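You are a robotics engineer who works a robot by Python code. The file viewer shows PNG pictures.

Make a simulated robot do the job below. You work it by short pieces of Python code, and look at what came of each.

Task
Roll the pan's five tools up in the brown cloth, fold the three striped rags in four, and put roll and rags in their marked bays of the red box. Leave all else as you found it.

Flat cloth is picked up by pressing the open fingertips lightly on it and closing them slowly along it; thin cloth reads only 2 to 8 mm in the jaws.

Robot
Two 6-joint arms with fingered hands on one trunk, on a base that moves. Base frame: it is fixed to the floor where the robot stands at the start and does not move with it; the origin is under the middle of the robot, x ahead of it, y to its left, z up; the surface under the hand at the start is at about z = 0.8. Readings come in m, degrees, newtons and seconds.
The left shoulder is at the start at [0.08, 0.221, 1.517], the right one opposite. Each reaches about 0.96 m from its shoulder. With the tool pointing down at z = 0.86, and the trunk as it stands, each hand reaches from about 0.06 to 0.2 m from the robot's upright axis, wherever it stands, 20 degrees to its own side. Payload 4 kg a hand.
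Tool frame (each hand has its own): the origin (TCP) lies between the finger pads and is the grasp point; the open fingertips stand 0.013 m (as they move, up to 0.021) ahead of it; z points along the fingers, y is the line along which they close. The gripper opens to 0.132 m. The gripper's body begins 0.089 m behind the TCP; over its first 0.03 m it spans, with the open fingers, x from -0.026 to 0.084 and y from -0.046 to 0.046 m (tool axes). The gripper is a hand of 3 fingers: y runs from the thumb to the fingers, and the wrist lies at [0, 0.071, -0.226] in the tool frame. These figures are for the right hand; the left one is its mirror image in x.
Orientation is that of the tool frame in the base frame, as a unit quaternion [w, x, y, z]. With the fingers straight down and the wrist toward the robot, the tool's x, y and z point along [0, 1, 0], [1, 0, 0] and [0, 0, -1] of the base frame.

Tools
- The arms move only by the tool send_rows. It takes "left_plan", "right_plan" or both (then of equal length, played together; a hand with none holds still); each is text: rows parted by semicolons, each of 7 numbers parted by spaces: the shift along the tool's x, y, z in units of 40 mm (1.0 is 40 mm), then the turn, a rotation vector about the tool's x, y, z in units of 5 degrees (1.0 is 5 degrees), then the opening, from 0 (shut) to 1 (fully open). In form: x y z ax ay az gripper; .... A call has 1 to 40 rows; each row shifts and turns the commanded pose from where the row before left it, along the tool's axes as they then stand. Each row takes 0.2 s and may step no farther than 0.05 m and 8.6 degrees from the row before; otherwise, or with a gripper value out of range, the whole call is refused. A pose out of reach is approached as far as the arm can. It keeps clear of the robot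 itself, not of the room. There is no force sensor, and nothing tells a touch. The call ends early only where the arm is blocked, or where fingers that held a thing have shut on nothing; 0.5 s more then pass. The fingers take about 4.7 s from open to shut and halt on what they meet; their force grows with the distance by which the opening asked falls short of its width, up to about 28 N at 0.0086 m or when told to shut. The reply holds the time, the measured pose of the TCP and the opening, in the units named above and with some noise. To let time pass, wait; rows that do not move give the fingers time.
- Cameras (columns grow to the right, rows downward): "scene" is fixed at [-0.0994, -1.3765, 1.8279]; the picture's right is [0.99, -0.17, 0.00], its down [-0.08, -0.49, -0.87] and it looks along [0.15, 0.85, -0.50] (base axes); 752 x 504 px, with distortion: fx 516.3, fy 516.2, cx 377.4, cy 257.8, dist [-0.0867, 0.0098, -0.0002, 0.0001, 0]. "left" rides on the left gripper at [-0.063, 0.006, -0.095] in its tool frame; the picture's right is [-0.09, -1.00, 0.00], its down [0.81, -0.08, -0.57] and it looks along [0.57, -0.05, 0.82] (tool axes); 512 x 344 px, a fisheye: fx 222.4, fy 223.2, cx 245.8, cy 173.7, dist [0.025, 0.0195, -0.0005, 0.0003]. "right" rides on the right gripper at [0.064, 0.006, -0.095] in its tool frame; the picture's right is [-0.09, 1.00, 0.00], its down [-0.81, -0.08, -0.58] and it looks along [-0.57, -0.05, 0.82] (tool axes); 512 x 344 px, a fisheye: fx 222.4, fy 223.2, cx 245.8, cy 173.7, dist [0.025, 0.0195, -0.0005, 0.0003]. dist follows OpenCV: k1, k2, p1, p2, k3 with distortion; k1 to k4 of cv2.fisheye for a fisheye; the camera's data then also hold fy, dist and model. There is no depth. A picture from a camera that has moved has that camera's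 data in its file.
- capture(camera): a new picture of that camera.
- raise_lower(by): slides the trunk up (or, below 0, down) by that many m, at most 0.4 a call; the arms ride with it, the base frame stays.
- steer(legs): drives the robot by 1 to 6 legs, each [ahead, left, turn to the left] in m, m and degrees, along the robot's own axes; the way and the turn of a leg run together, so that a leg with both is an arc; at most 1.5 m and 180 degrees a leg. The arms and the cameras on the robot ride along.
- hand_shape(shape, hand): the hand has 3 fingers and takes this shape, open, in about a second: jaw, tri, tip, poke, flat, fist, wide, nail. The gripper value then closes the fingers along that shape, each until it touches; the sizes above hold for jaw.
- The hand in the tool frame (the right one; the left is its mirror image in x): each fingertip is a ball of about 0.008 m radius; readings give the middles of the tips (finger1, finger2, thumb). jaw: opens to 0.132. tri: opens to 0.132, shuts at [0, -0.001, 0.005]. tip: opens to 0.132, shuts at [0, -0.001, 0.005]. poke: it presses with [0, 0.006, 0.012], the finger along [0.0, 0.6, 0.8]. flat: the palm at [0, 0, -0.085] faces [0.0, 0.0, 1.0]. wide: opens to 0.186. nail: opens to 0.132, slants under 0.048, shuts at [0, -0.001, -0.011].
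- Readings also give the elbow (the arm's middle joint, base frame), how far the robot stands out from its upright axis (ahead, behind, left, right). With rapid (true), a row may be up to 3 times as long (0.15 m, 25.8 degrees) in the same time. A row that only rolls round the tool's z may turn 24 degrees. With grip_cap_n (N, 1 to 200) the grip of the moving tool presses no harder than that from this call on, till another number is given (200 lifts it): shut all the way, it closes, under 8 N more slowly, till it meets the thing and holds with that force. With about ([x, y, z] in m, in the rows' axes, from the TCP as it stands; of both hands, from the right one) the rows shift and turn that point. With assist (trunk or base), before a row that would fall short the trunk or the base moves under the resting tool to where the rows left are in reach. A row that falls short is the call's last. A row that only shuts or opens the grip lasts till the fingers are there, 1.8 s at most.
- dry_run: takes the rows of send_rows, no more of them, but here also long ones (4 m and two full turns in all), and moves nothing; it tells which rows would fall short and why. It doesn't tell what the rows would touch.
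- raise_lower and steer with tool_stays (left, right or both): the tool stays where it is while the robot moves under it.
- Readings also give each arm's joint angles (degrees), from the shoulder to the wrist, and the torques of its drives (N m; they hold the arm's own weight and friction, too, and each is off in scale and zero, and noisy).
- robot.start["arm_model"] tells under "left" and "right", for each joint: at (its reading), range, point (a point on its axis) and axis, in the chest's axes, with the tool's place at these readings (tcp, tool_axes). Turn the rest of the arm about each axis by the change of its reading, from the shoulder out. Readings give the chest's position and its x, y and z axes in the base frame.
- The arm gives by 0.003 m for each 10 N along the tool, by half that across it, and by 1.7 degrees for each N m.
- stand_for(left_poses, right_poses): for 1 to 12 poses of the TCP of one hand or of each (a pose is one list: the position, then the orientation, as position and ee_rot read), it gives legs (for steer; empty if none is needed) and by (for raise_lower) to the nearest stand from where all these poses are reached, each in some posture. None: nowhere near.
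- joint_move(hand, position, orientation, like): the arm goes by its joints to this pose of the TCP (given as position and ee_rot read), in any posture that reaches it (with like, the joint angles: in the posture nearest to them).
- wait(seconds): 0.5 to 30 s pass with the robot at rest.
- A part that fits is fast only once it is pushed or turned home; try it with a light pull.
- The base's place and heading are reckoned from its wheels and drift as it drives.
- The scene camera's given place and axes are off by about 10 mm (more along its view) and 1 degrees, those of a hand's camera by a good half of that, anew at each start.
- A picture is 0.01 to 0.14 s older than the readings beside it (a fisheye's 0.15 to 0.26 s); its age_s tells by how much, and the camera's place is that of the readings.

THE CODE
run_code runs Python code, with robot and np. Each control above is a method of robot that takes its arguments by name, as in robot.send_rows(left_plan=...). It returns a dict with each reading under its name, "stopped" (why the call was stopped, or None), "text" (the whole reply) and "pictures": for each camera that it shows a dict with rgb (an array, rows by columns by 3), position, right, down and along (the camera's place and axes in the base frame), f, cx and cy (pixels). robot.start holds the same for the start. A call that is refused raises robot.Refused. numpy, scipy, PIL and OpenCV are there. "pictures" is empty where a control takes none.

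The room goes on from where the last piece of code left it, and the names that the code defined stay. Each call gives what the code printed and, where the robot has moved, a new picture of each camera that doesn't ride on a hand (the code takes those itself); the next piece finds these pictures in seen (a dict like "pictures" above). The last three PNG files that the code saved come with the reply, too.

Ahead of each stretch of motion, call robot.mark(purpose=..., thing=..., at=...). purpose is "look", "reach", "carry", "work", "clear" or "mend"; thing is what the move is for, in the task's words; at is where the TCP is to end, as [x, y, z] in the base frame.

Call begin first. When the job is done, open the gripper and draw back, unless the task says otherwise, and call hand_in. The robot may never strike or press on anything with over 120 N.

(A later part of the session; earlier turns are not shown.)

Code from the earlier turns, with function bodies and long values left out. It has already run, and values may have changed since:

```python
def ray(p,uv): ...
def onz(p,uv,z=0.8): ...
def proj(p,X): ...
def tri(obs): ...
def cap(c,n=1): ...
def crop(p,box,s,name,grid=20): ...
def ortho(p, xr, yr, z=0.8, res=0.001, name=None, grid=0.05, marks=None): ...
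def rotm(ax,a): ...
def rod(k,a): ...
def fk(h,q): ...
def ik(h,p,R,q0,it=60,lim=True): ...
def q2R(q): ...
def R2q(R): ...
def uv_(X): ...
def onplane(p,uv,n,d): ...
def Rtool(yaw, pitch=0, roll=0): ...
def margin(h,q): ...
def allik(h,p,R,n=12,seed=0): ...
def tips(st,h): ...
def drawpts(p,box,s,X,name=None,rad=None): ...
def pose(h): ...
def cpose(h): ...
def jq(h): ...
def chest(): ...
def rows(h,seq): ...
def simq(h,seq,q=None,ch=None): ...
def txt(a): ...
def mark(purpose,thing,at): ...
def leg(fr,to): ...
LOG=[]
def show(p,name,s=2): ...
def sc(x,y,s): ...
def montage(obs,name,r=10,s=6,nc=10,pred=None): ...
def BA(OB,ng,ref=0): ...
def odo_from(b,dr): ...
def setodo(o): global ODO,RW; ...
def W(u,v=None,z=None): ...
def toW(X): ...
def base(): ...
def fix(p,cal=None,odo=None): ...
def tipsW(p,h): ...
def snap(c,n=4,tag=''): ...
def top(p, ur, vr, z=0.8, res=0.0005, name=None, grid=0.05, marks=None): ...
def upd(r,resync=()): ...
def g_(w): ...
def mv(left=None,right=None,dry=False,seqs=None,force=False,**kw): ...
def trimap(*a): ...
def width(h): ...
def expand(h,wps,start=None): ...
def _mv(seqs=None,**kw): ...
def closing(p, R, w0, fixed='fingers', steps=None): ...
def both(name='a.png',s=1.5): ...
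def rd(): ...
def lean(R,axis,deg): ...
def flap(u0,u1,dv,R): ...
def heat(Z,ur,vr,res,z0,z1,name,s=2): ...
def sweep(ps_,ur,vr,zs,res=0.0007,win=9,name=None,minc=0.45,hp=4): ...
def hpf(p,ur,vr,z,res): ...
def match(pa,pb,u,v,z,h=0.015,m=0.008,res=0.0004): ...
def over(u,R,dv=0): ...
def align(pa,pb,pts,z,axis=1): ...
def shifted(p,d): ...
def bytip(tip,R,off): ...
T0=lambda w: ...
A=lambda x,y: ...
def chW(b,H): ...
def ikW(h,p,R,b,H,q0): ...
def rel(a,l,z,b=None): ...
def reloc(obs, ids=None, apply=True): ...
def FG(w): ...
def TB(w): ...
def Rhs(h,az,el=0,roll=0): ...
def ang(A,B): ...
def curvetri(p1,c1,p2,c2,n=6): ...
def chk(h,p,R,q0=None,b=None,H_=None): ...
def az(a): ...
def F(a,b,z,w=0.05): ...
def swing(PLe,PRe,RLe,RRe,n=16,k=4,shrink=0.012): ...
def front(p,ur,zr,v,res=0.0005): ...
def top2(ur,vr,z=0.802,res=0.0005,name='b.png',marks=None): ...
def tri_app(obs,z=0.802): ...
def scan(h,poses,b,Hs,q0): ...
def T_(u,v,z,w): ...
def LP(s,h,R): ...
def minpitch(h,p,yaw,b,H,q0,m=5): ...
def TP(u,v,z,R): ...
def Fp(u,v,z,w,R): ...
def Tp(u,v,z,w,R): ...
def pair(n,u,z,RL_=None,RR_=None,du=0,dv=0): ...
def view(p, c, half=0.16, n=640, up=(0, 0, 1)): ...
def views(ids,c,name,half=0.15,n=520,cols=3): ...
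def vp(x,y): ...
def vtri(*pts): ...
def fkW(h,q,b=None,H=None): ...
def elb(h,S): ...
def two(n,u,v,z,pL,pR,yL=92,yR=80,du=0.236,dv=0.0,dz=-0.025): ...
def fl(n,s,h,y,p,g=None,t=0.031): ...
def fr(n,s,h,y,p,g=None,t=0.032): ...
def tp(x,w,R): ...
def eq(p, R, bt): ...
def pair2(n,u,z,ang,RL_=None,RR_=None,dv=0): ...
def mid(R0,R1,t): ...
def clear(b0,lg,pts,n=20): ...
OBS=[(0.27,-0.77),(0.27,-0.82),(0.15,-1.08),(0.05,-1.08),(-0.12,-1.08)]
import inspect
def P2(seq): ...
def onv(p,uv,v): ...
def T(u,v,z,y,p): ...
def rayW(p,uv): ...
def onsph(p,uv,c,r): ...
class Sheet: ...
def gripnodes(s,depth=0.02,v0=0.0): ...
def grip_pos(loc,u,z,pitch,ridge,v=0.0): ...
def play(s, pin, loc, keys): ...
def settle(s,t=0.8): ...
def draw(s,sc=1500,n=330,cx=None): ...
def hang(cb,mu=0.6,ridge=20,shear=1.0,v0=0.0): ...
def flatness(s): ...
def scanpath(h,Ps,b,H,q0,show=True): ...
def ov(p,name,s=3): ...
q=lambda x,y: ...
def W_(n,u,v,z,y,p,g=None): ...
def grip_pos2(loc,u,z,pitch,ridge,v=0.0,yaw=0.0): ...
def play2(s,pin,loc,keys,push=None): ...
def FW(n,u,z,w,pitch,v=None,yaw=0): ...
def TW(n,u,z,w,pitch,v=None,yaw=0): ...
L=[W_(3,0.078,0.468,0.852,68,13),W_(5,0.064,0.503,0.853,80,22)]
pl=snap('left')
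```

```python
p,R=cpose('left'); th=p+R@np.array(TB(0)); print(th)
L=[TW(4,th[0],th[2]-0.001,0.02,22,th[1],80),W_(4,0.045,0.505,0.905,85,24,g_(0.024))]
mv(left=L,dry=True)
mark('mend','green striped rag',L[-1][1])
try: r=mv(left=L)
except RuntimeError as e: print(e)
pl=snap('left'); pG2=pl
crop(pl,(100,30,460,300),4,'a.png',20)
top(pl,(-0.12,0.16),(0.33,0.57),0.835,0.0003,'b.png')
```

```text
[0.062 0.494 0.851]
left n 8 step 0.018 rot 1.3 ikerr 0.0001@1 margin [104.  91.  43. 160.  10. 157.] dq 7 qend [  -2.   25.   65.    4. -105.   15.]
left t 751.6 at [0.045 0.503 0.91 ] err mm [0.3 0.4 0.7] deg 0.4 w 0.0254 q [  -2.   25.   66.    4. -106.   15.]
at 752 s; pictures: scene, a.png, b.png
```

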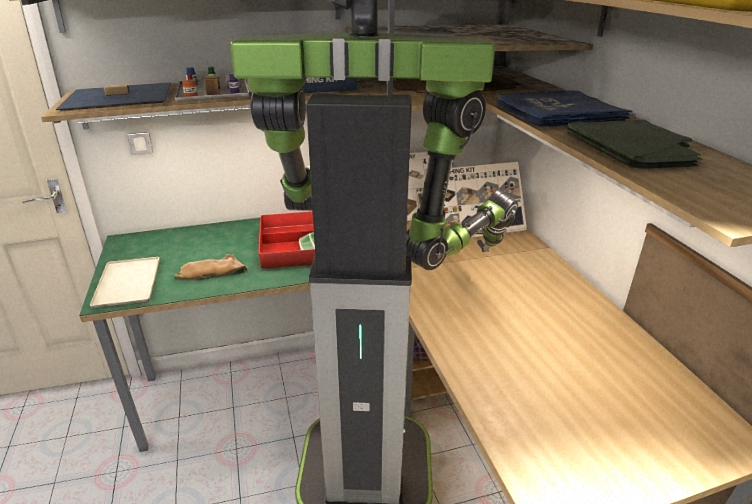

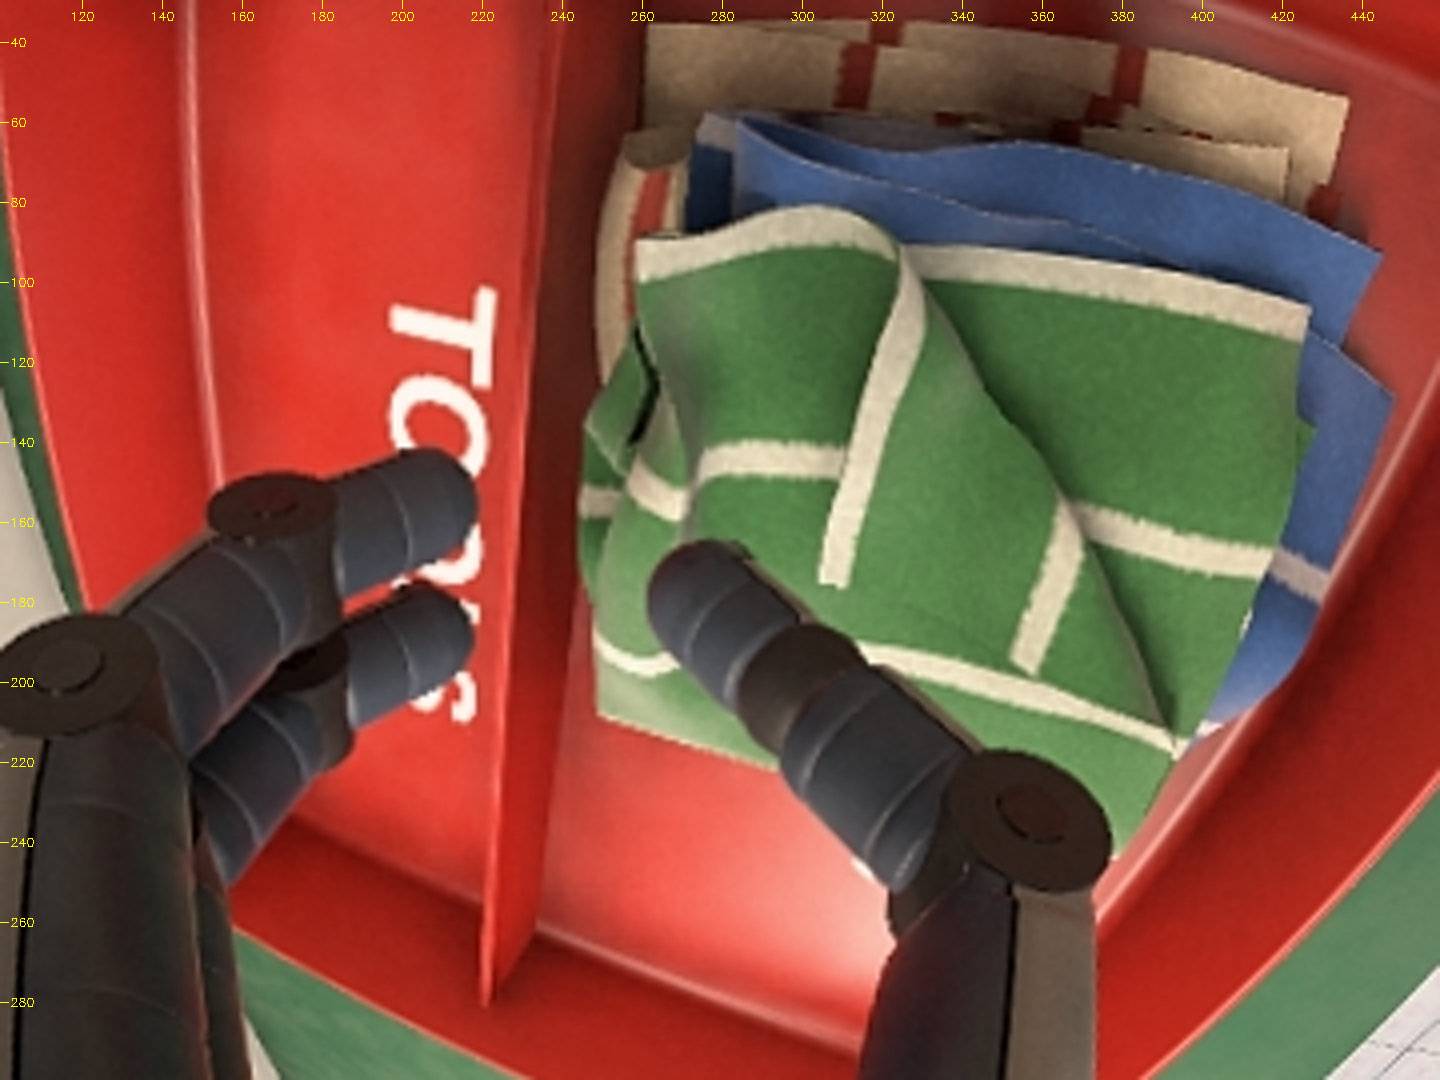

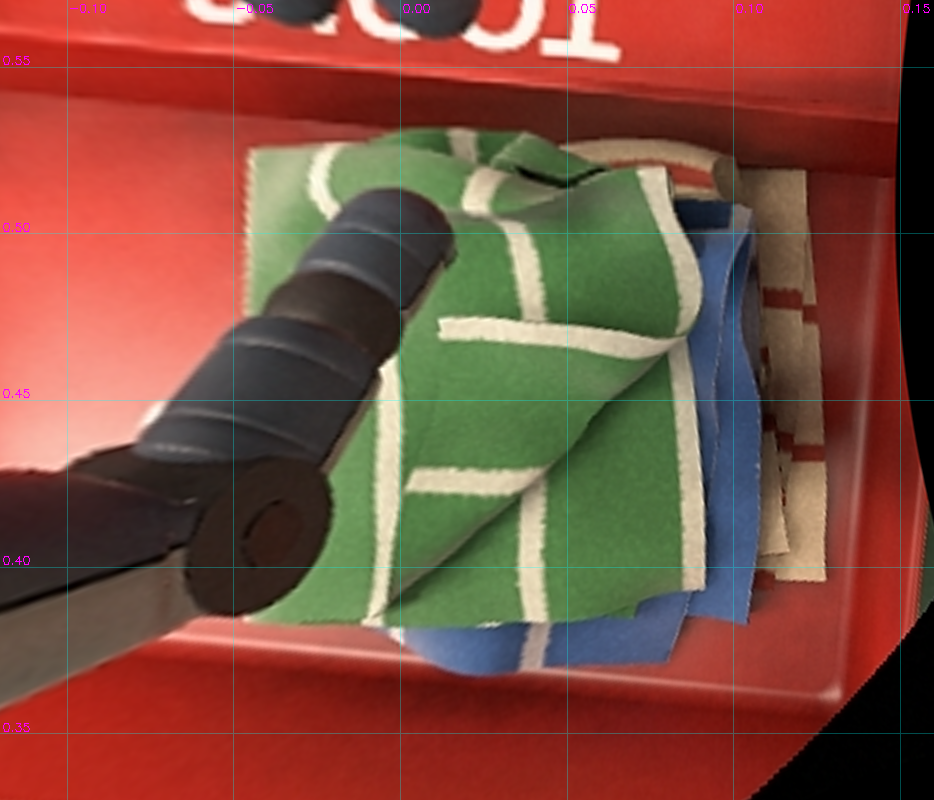

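```python
print([(i,np.round(fix(LOG[i])['position'],3)) for i in range(len(LOG)-3,len(LOG))])
pprev=fix(LOG[len(LOG)-2])
views([pprev,pl],(0.035,0.44,0.835),'b.png',half=0.08,n=780,cols=2)
```

```text
[(423, array([0.142, 0.412, 0.941])), (424, array([0.131, 0.454, 0.95 ])), (425, array([0.116, 0.46 , 1.   ]))]
at 752 s; pictures: b.png
```

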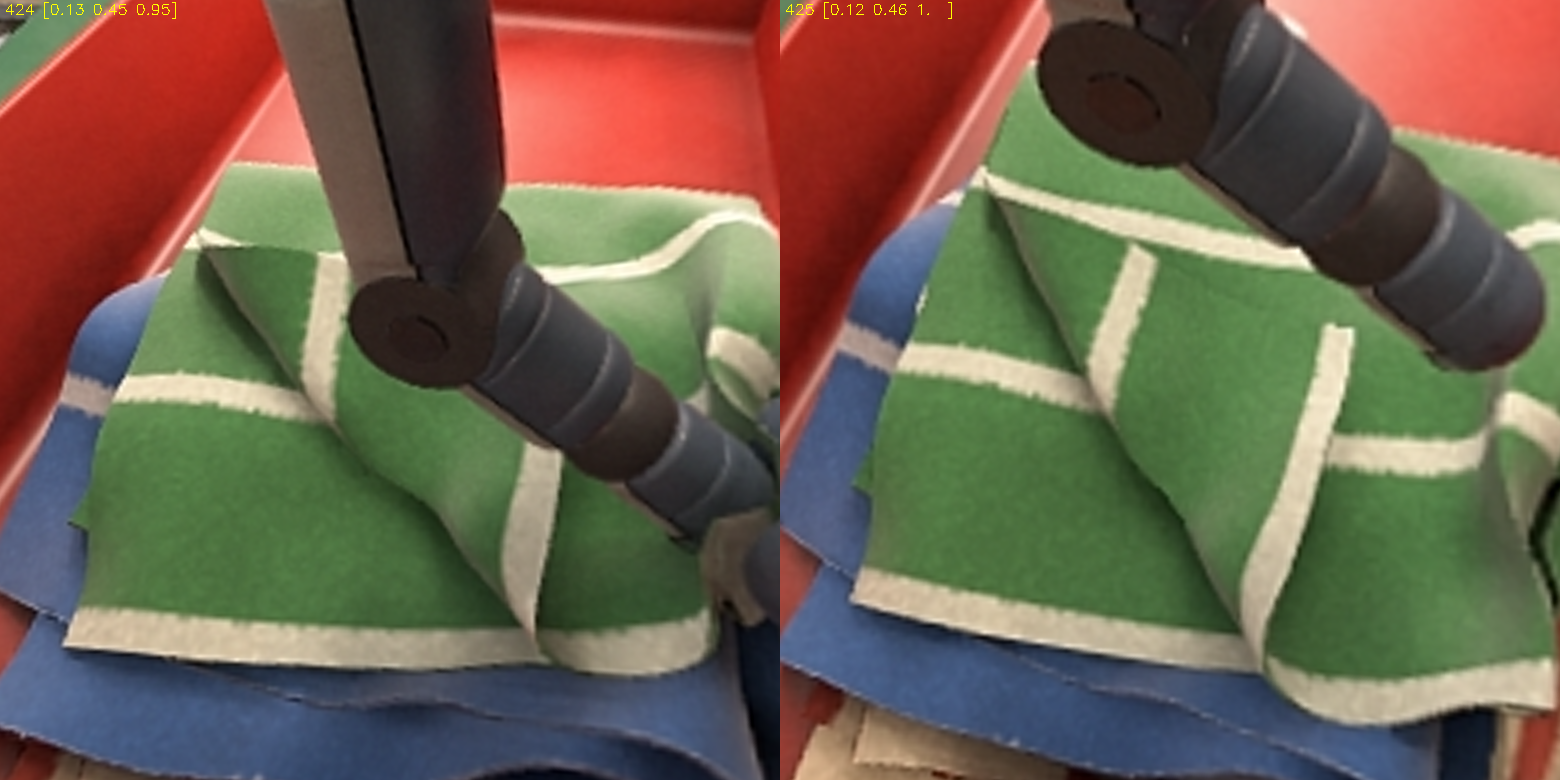

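```python
for nm,a,b in [('flap stripe end',(332,254),(1144,249)),('crease stripe',(325,420),(1105,415)),('2nd corner',(65,648),(853,603)),('2nd stripe near',(118,388),(902,357)),('crease near',(199,232),(986,176)),('apex',(540,650),(1262,665))]:
    print(nm,vtri(a,b))
print(onz(pl,(304,176),0.835),onz(pl,(304,176),0.842),onz(pl,(311,145),0.835))
```

```text
flap stripe end (array([0.014, 0.427, 0.852]), [[-3.5, -0.3], [2.9, 0.4]])
crease stripe (array([0.042, 0.428, 0.832]), [[-0.2, -0.0], [0.2, 0.0]])
2nd corner (array([0.087, 0.384, 0.808]), [[0.3, -0.1], [-0.2, 0.1]])
2nd stripe near (array([0.038, 0.381, 0.829]), [[-0.0, 0.0], [0.0, -0.0]])
crease near (array([-0.009,  0.385,  0.835]), [[0.0, 0.0], [-0.0, -0.0]])
apex (array([0.086, 0.47 , 0.838]), [[1.9, 1.0], [-1.3, -0.9]])
[[0.011 0.475 0.835]] [[0.015 0.474 0.842]] [[0.041 0.473 0.835]]
at 752 s; pictures: none, as the robot has not moved
```

```python
L=[W_(4,0.034,0.470,0.853,88,10,g_(0.026)),W_(2,0.034,0.468,0.838,88,6)]
mv(left=L,dry=True)
mark('mend','green striped rag',L[-1][1])
r=mv(left=L); rd()
pl=snap('left')
crop(pl,(130,60,400,280),5,'a.png',20)
```

```text
left n 6 step 0.019 rot 3.6 ikerr 0.0001@4 margin [106.  84.  25. 155.   8. 156.] dq 10 qend [   0.   40.   27.    9. -100.   14.]
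left t 753.4 at [0.035 0.468 0.843] err mm [0.6 0.8 0.3] deg 0.2 w 0.0269 q [  -0.   38.   30.    9. -101.   15.]
left tipsW [[0.048, 0.4886, 0.8406], [0.0232, 0.49, 0.8402], [0.0337, 0.4461, 0.8375]] tool [[-0.0128, 0.0203, 0.0049], [0.012, 0.0209, 0.0054], [0.0001, -0.0227, 0.0034]] tq [-0.31, 19.19, -0.84, 5.74, 0.01, -0.35, 0.05]
right tipsW [[0.523, 0.1139, 0.9927], [0.5478, 0.1127, 0.9922], [0.5341, 0.0916, 0.9627]] tool [[0.0121, 0.0182, 0.0044], [-0.0127, 0.018, 0.005], [-0.0003, -0.0187, 0.004]] tq [2.24, 4.38, 0.03, 6.43, 0.01, -0.1, -0.04]
at 753 s; pictures: scene, a.png
```

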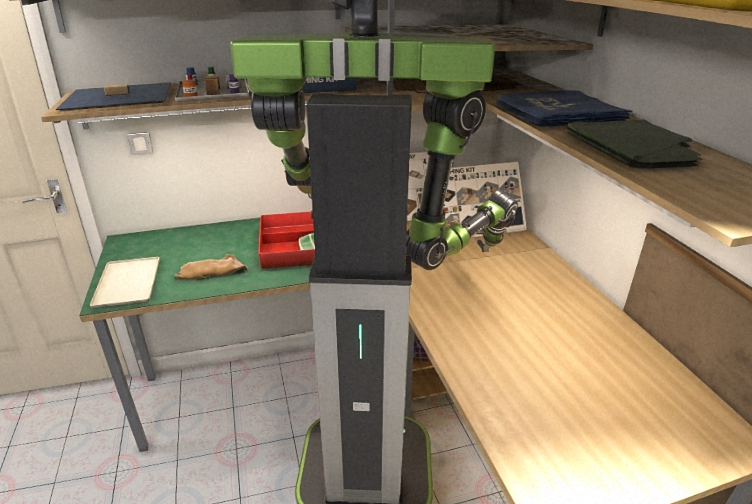

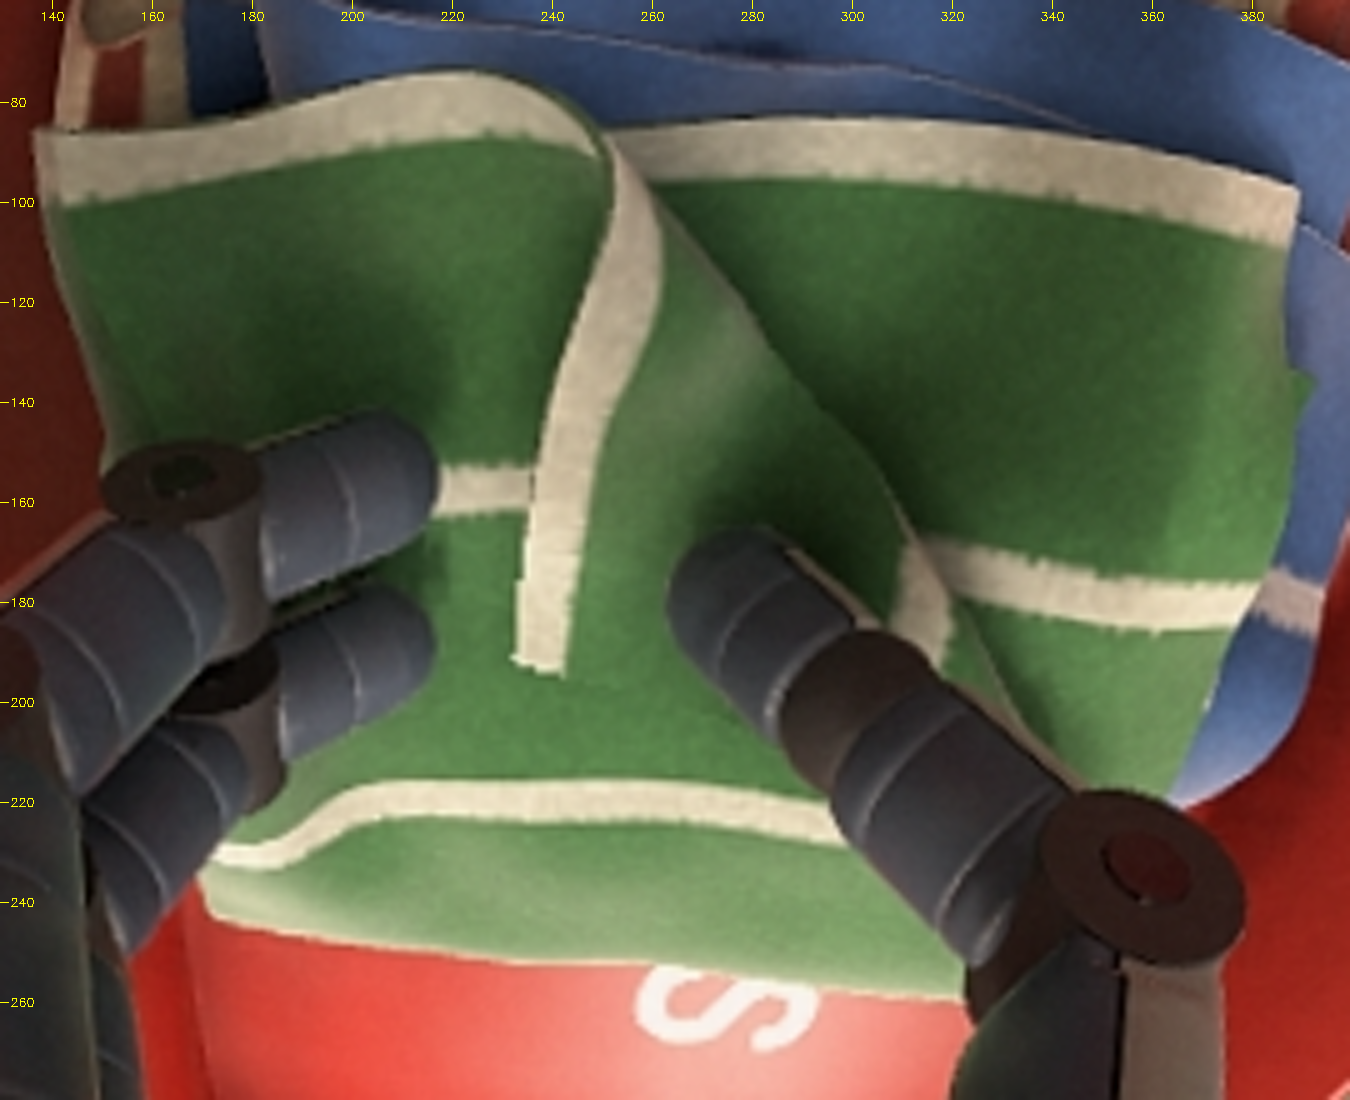

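```python
print(tri([(pG2,(304,175)),(pl,(233,191))]))
print(tri([(pG2,(310,145)),(pl,(236,157))]))
print(tri([(pG2,(425,106)),(pl,(389,98))]))
print(onz(pl,(233,191),0.83),onz(pl,(233,191),0.835),onz(pl,(233,191),0.84))
```

```text
(array([-0.016,  0.477,  0.792]), [array([0.9, 0.4]), array([-1.2, -0.3])])
(array([0.026, 0.475, 0.803]), [array([1.5, 0.6]), array([-2.1, -0.6])])
(array([0.091, 0.396, 0.836]), [array([-0.2,  0.5]), array([ 0.3, -0.7])])
[[0.016 0.472 0.83 ]] [[0.02  0.471 0.835]] [[0.025 0.47  0.84 ]]
at 753 s; pictures: none, as the robot has not moved
```

```python
L=[TW(2,0.039,0.8335,0.026,5,0.446,88),TW(6,0.041,0.8335,0.0,5,0.445,88),(1,None,None,None)]
mv(left=L,dry=True)
r=mv(left=L,grip_cap_n=20); rd()
pl=snap('left')
crop(pl,(130,60,400,280),5,'a.png',20)
```

```text
left n 9 step 0.004 rot 0.5 ikerr 1.3847@6 margin [77.  0.  0. 33.  0.  0.] dq 202 qend [  30.  124.    2. -131.   64. -172.]
left n 9 step 0.004 rot 0.5 ikerr 1.3847@6 margin [77.  0.  0. 33.  0.  0.] dq 202 qend [  30.  124.    2. -131.   64. -172.]
Traceback (most recent call last):
  File "code385", line 3, in <module>
    r=mv(left=L,grip_cap_n=20); rd()
  File "code17", line 17, in mv
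    return _mv(seqs=S,**kw)
  File "code30", line 4, in _mv
    r=__mv(seqs=seqs,**kw)
  File "code7", line 64, in mv
    if not ok: raise RuntimeError('plan not ok')
               ^^^^^^^^^^^^^^^^^^^^^^^^^^^^^^^^^
RuntimeError: plan not ok
at 753 s; pictures: scene
```

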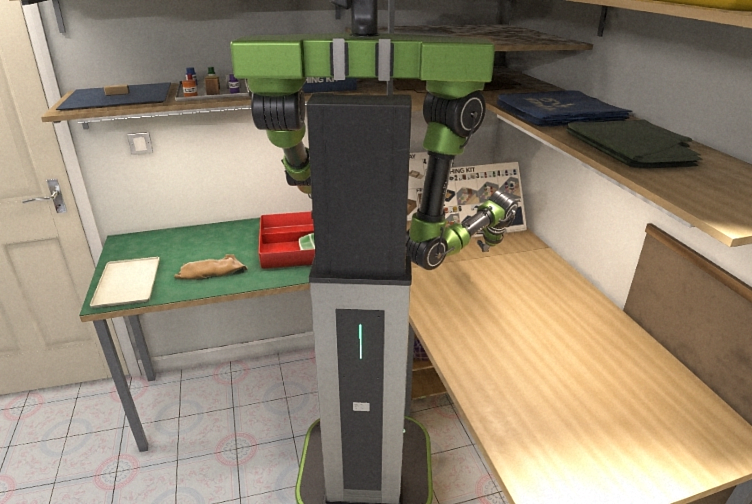

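```python
L=[TW(2,0.039,0.8315,0.026,8,0.446,88),TW(6,0.041,0.8325,0.0,7,0.445,88),(1,None,None,None)]
mv(left=L,dry=True)
r=mv(left=L,grip_cap_n=20); rd()
pl=snap('left')
crop(pl,(130,60,400,280),5,'a.png',20)
```

```text
left n 9 step 0.004 rot 1.0 ikerr 0.0001@1 margin [106.  85.  27. 155.  13. 156.] dq 2 qend [  -1.   35.   36.    9. -102.   16.]
left t 755.8 at [0.042 0.454 0.838] err mm [0.2 0.8 0.6] deg 0.4 w 0.0 q [  -1.   34.   38.    9. -103.   17.]
left tipsW [[0.0536, 0.4556, 0.8328], [0.029, 0.4563, 0.8334], [0.0414, 0.4518, 0.8342]] tool [[-0.0121, 0.0011, 0.0055], [0.0126, 0.0011, 0.0051], [0.0, -0.0029, 0.0037]] tq [0.18, 17.8, -0.35, 6.62, 0.12, -0.45, -0.04]
right tipsW [[0.523, 0.1141, 0.9925], [0.5478, 0.1129, 0.992], [0.5341, 0.0918, 0.9625]] tool [[0.0121, 0.0182, 0.0044], [-0.0127, 0.018, 0.005], [-0.0003, -0.0187, 0.004]] tq [3.03, 4.74, 0.2, 6.43, 0.0, -0.12, -0.04]
at 756 s; pictures: scene, a.png
```

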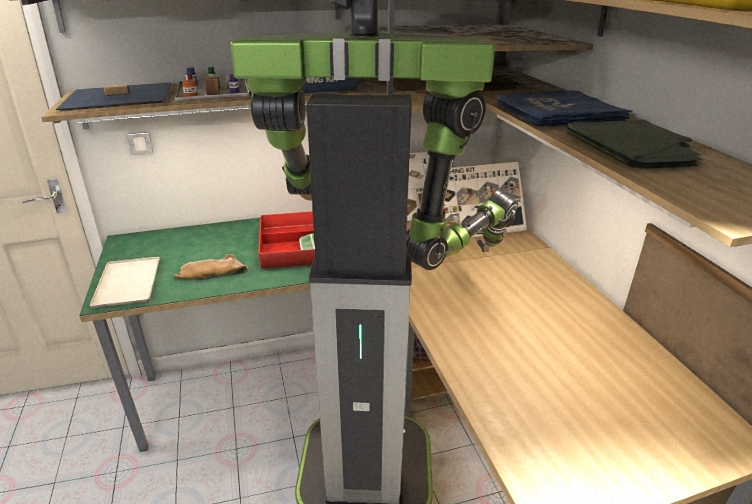

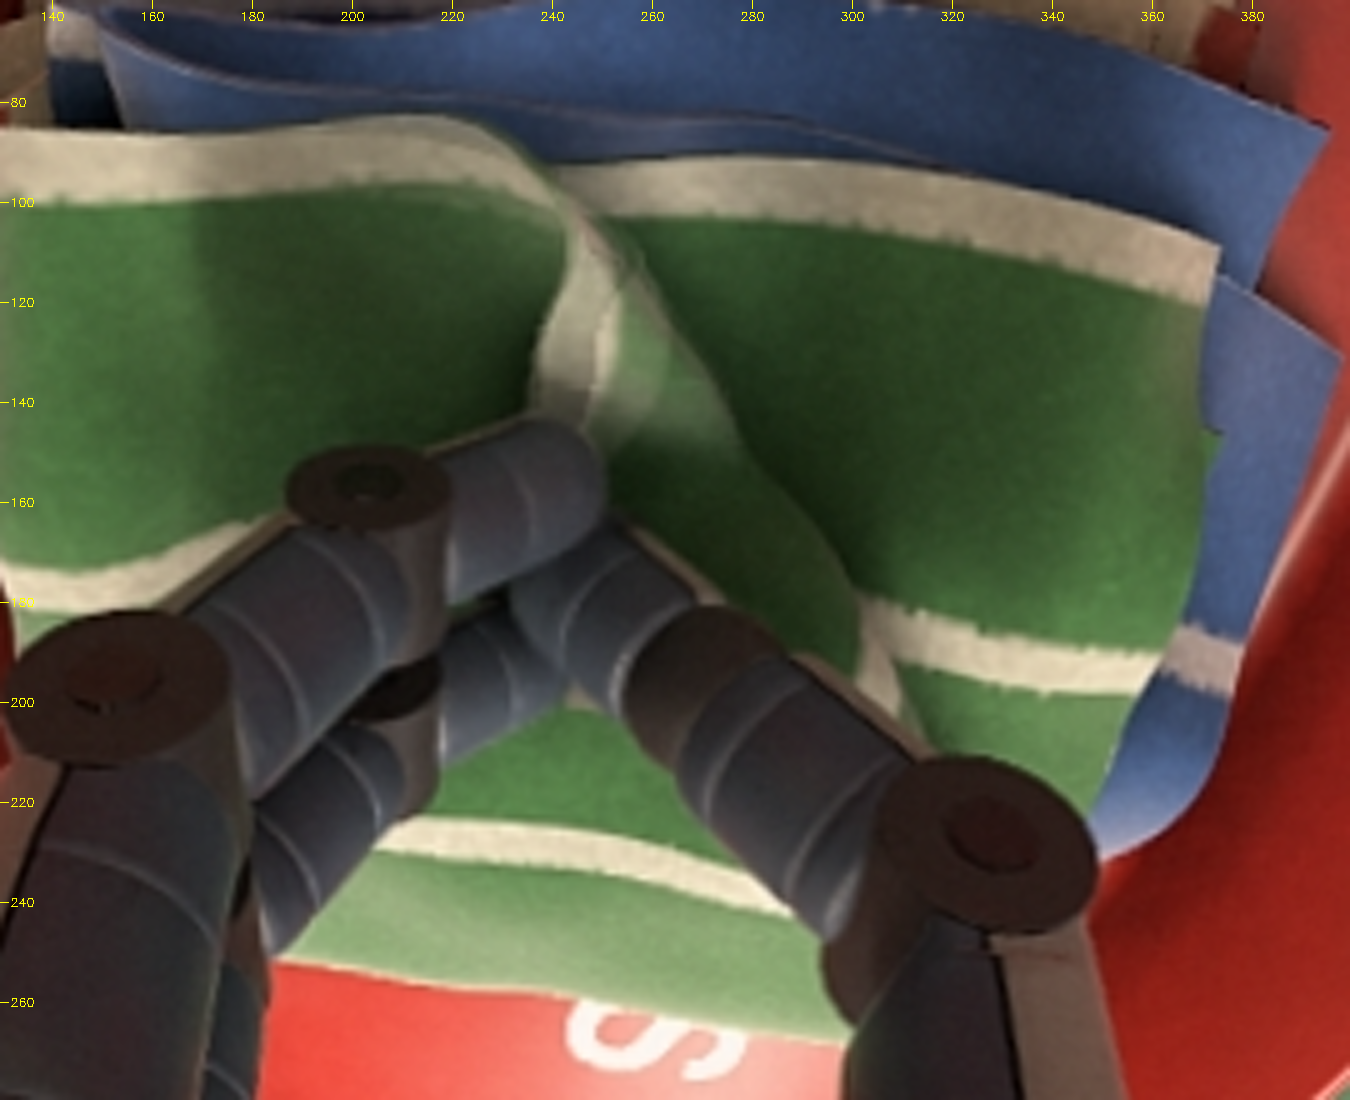

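```python
L=[W_(4,0.060,0.434,0.8325,85,4),W_(4,0.080,0.412,0.829,80,2),W_(4,0.066,0.45,0.90,80,22)]
mv(left=L,dry=True)
mark('mend','green striped rag',L[1][1])
r=mv(left=L)
pl=snap('left')
crop(pl,(100,30,460,300),4,'a.png',20)
top(pl,(-0.12,0.16),(0.33,0.57),0.83,0.0003,'b.png')
```

```text
left n 12 step 0.027 rot 5.0 ikerr 0.0001@7 margin [100.  84.  32. 154.   4. 156.] dq 14 qend [  -6.   18.   74.    4. -110.   14.]
left t 759.2 at [0.066 0.449 0.905] err mm [0.3 0.4 0.8] deg 0.2 w 0.0 q [  -6.   18.   74.    4. -110.   14.]
at 759 s; pictures: scene, a.png, b.png
```

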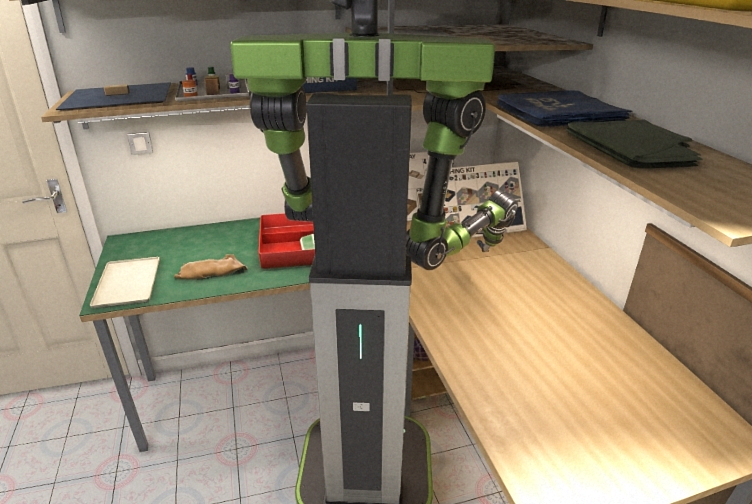

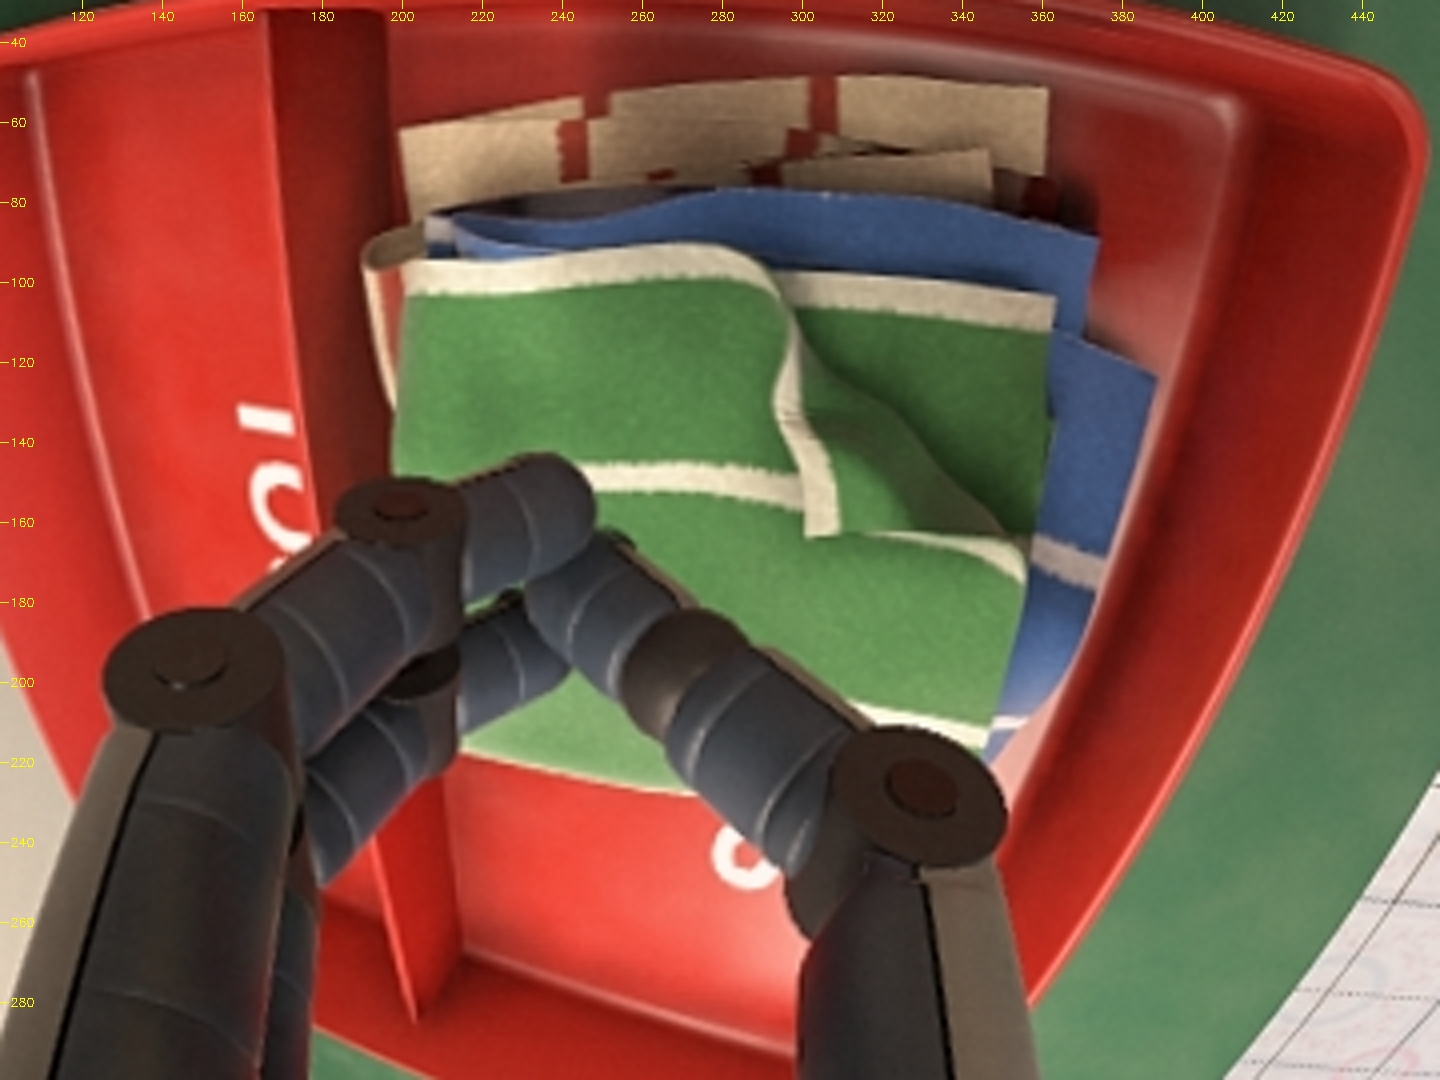

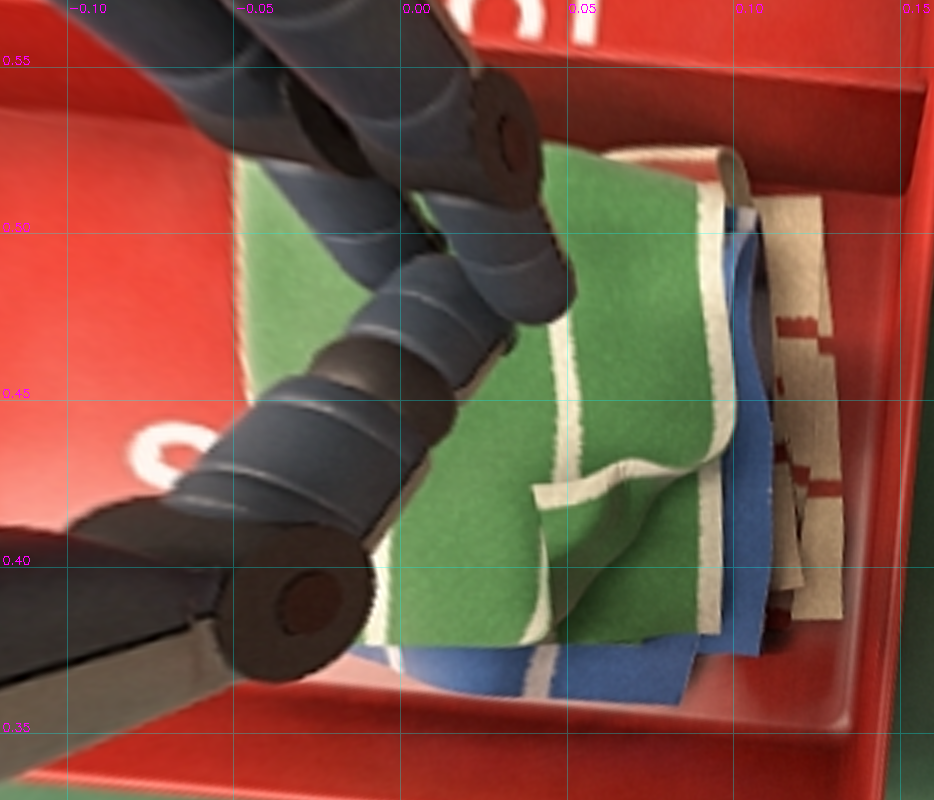

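```python
L=[W_(7,0.033,0.432,0.848,32,8),W_(2,0.034,0.430,0.8305,30,6),W_(3,0.058,0.412,0.830,28,9),W_(3,0.082,0.396,0.828,25,16),W_(4,0.05,0.44,0.915,15,25)]
mv(left=L,dry=True)
mark('mend','green striped rag',L[3][1])
r=mv(left=L)
pl=snap('left')
crop(pl,(100,0,460,280),4,'a.png',20)
top(pl,(-0.12,0.16),(0.33,0.57),0.83,0.0003,'b.png')
```

```text
left n 19 step 0.035 rot 7.1 ikerr 0.0000@16 margin [ 97.  82.  46. 144.   3. 113.] dq 8 qend [  -1.   16.   79.  -13. -104.  -59.]
left t 764.6 at [0.048 0.44  0.92 ] err mm [0.2 0.9 0.7] deg 0.2 w 0.0 q [  -1.   16.   80.  -13. -104.  -59.]
at 765 s; pictures: scene, a.png, b.png
```

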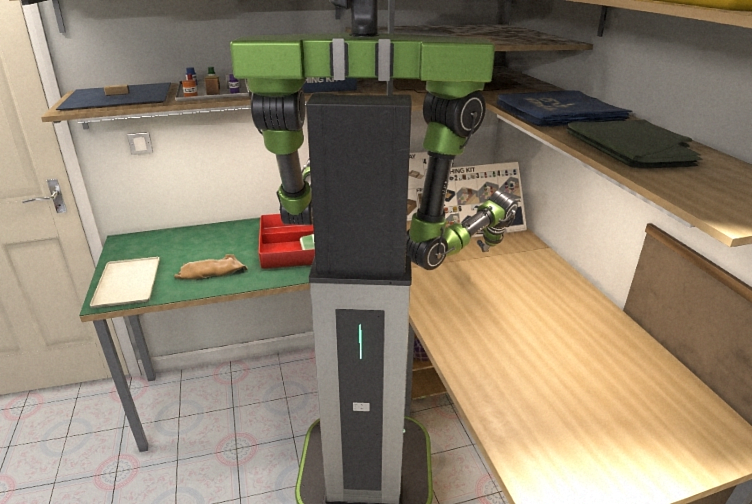

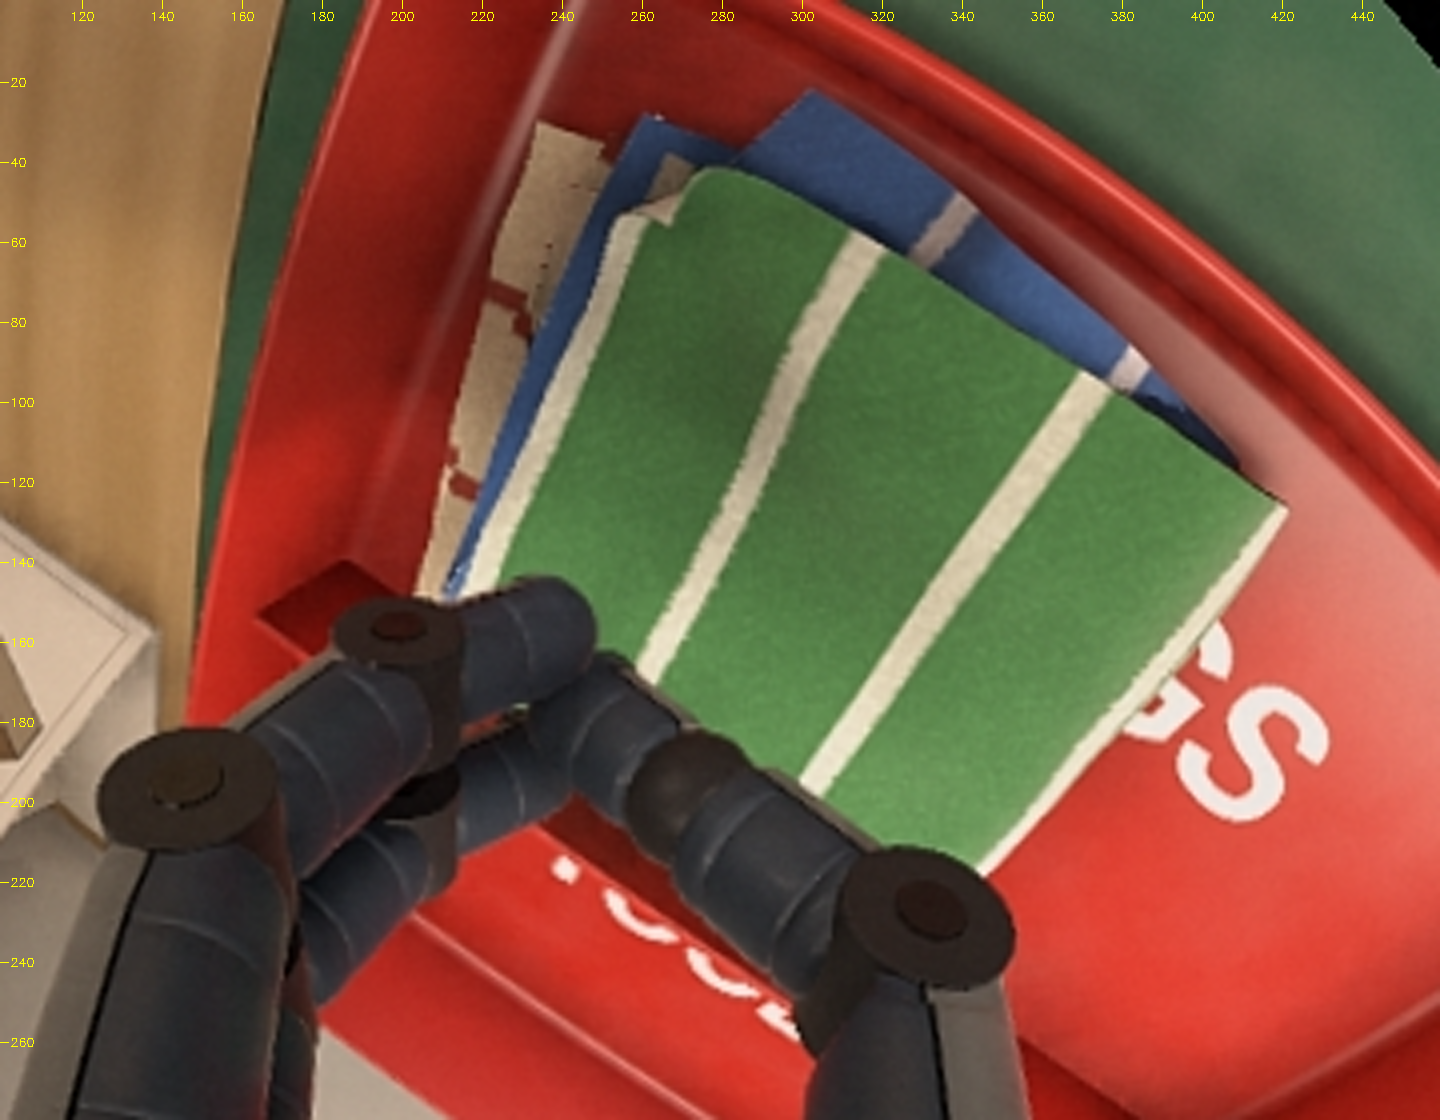

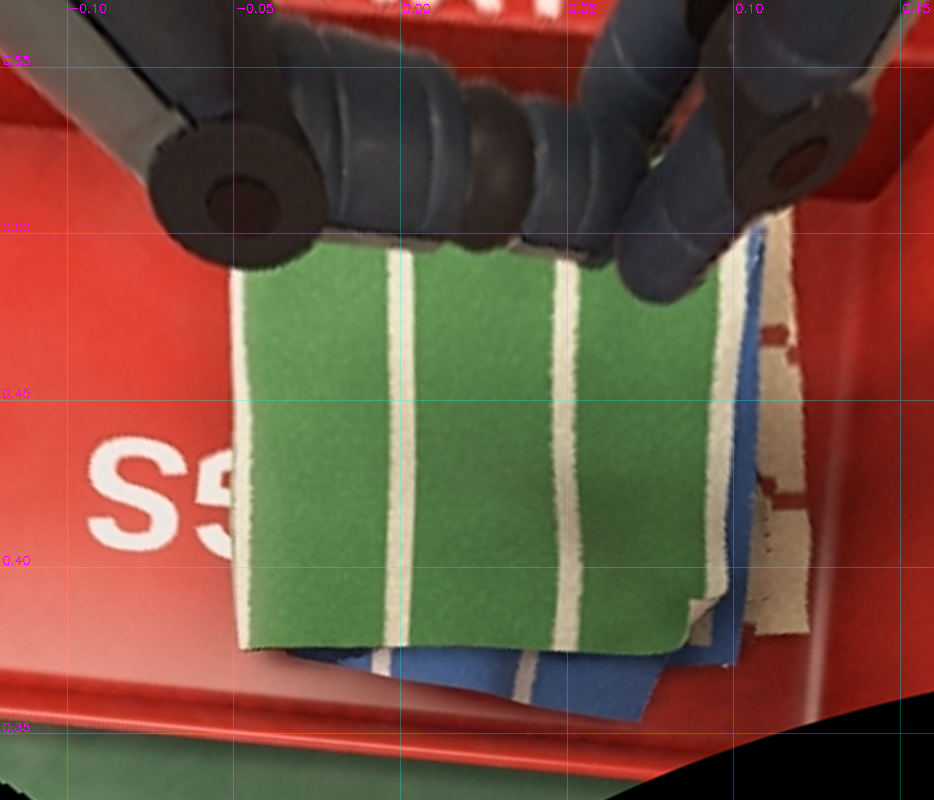

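```python
Ps=[T(-0.415,0.40,0.93,90,20),T(-0.415,0.40,0.808,90,0),T(-0.415,0.41,0.88,90,0),T(-0.39,0.45,0.94,89,10),T(-0.2,0.56,0.945,87,10),T(-0.02,0.63,0.94,85,10),T(-0.02,0.63,0.87,85,2),T(-0.02,0.625,0.812,85,0)]
for b in [(-0.24,0.085,90),(-0.22,0.10,95),(-0.28,0.10,90),(-0.2,0.10,105)]:
    print(b); scan('right',Ps,b,[1.46,1.508,1.55,1.585],jq('right'))
print(OBS)
```

```text
(-0.24, 0.085, 90)
1.46  | NO j5   0 | ok j5   8 | NO j5   0 | NO j5   0 | NO j5   0 | NO j5   0 | NO j5   0 | NO j5   0
1.508  | ok j5   6 | ok j5  17 | ok j5   5 | NO j5   0 | NO j5   0 | NO j5   0 | NO j5   0 | ok j5   7
1.55  | ok j5  12 | ok j3  25 | ok j5  12 | ok j5   4 | NO j5   0 | NO j5   0 | ok j5   3 | NO j3   7
1.585  | ok j5  18 | NO j3   0 | NO j2   0 | NO j2   0 | NO j2   0 | NO j2   0 | NO j2   0 | NO j2   0
(-0.22, 0.1, 95)
1.46  | NO j5   0 | ok j5  10 | NO j5   0 | NO j5   0 | NO j5   0 | NO j5   0 | NO j5   0 | NO j5   0
1.508  | ok j5   7 | ok j5  18 | ok j5   6 | NO j5   0 | NO j5   0 | NO j5   0 | NO j5   0 | ok j5   1
1.55  | ok j5  14 | ok j5  28 | ok j5  13 | ok j5   5 | NO j5   0 | NO j5   0 | NO j5   0 | ok j5  13
1.585  | ok j5  19 | NO j3   0 | NO j2   0 | NO j2   0 | NO j2   0 | NO j2   0 | NO j2   0 | NO j2   0
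(-0.28, 0.1, 90)
1.46  | NO j5   0 | ok j5   5 | NO j5   0 | NO j5   0 | NO j5   0 | NO j5   0 | NO j5   0 | NO j5   0
1.508  | ok j5   4 | ok j5  13 | ok j5   1 | NO j5   0 | NO j5   0 | NO j5   0 | NO j5   0 | ok j5   4
1.55  | ok j5  11 | ok j5  21 | ok j5   8 | ok j5   1 | NO j5   0 | NO j5   0 | ok j5   1 | NO j3  10
1.585  | ok j5  16 | ok j3  27 | ok j5  14 | ok j5   7 | NO j5   0 | NO j5   0 | ok j5  10 | NO j3   0
(-0.2, 0.1, 105)
1.46  | ok j5   1 | ok j5  11 | ok j5   0 | NO j5   0 | NO j5   0 | NO j5   0 | NO j5   0 | NO j5   0
1.508  | ok j5   8 | ok j5  18 | ok j5   7 | NO j5   0 | NO j5   0 | NO j5   0 | NO j5   0 | NO j5   0
1.55  | ok j5  14 | ok j5  27 | ok j5  13 | ok j5   6 | NO j5   0 | NO j5   0 | NO j5   0 | ok j5   7
1.585  | ok j5  20 | ok j3  14 | ok j5  19 | ok j5  11 | NO j5   0 | NO j5   0 | ok j5   3 | ok j5  18
[(0.27, -0.77), (0.27, -0.82), (0.15, -1.08), (0.05, -1.08), (-0.12, -1.08)]
at 765 s; pictures: none, as the robot has not moved
```

```python
def minp(h,u,v,z,yaw,b,H,q0,marg=2.5):
    for pt in range(-10,60,2):
        q,e=ikW(h,*T(u,v,z,yaw,pt),b,H,q0)
        if e<1e-3 and np.min(margin(h,q))>marg: return pt
    return None
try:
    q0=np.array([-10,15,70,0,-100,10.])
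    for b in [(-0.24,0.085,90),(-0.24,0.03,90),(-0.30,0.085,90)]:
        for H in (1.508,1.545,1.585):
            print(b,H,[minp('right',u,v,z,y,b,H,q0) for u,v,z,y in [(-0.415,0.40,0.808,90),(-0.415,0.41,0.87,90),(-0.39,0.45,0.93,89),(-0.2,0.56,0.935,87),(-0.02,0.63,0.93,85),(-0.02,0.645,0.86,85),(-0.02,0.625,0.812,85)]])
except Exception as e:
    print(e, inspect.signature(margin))
```

```text
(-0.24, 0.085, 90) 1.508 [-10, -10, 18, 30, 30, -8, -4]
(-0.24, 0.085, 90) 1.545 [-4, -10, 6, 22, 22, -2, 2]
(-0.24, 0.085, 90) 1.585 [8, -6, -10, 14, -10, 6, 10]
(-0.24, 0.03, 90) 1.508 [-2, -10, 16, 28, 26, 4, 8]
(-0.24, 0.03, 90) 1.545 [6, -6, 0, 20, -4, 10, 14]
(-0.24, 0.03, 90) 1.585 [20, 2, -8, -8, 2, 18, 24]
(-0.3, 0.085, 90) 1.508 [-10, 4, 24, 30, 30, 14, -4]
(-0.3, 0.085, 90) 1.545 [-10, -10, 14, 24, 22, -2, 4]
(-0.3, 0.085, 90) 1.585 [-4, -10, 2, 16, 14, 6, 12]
at 765 s; pictures: none, as the robot has not moved
```

```python
for b in [(-0.24,0.04,90),(-0.24,0.055,90),(-0.22,0.055,90),(-0.20,0.055,90)]:
    print(b)
    scan('right',[T(-0.415,0.39,0.90,90,10),T(-0.415,0.40,0.808,90,0),T(-0.415,0.40,0.86,90,0),T(-0.02,0.64,0.86,85,4),T(-0.02,0.625,0.812,85,4)],b,[1.50],q0)
    scan('right',[T(-0.415,0.40,0.94,90,0),T(-0.36,0.50,0.935,89,2),T(-0.28,0.57,0.935,88,3),T(-0.2,0.61,0.935,87,4),T(-0.1,0.63,0.935,86,4),T(-0.02,0.64,0.935,85,4)],b,[1.58],q0)
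```

```text
(-0.24, 0.04, 90)
1.5  | ok j5   4 | ok j5  18 | ok j5   7 | ok j5   4 | ok j5  16
1.58  | ok j5   7 | ok j5   8 | ok j5   8 | ok j5   7 | ok j5   5 | ok j5   5
(-0.24, 0.055, 90)
1.5  | ok j5   4 | ok j5  17 | ok j5   7 | ok j5   1 | ok j5  10
1.58  | ok j5   7 | ok j5   7 | ok j5   6 | ok j5   4 | ok j5   2 | ok j5   2
(-0.22, 0.055, 90)
1.5  | ok j5   6 | ok j5  20 | ok j5   9 | ok j5   1 | ok j5  11
1.58  | ok j5   9 | ok j5  10 | ok j5   8 | ok j5   6 | ok j5   3 | ok j5   2
(-0.2, 0.055, 90)
1.5  | ok j5   8 | ok j3  22 | ok j5  12 | ok j5   1 | ok j5  11
1.58  | ok j5  12 | ok j5  13 | ok j5  11 | ok j5   8 | ok j5   4 | ok j5   2
at 765 s; pictures: none, as the robot has not moved
```

```python
S3=(-0.22,0.04,90.0)
pL,RL=eq(*T(-0.70,0.33,0.98,90,45),S3); pR,RR_=eq(*T(-0.415,0.385,0.925,90,20),S3); print(pL,pR)
L=[W_(3,0.0,0.41,0.96,22,33,g_(0.012)),(12,pL,RL,g_(0.06)),(4,None,None,None)]
Rr=[W_(8,0.30,0.11,0.97,76,40,g_(0.062)),(11,pR,RR_,g_(0.122))]
mv(left=L,right=Rr,dry=True)
lg=leg(base(),S3); print(lg)
print(clear(base(),lg,[(0.31,0.2),(0.17,0.28),(0.28,0.29)]))
```

```text
[-0.321  0.247  0.984] [-0.032  0.215  0.93 ]
DRY: ["right hand would fall short: row 3, 4, 5, 6, 7, 8, 9, 10, 11, 12, 13, 14, 15, 16, 17, 18, 19 (row 3: the arm would meet the robot's body; short by 0.024 m and 2.0 degrees; no clear posture reaches the last pose from here; it does with the base 0.071 m ahead and 0.071 to the left; it does with the tool turned by [-15.0, 25.0, 7.0"]
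left n 19 step 0.040 rot 4.3 ikerr 0.0000@7 margin [ 37.  51.  26. 153.   6.  99.] dq 8 qend [  70.  -15.  121.    5. -104.  -68.]
right n 19 step 0.038 rot 2.3 ikerr 0.0000@5 margin [ 48.  33.  15. 146.   4. 109.] dq 13 qend [ -59.   17.   81.   18. -107.   63.]
[0.167779464917756, 0.30090092003382135, 17.46930397855155]
[0.152 0.122 0.199]
at 765 s; pictures: scene
```

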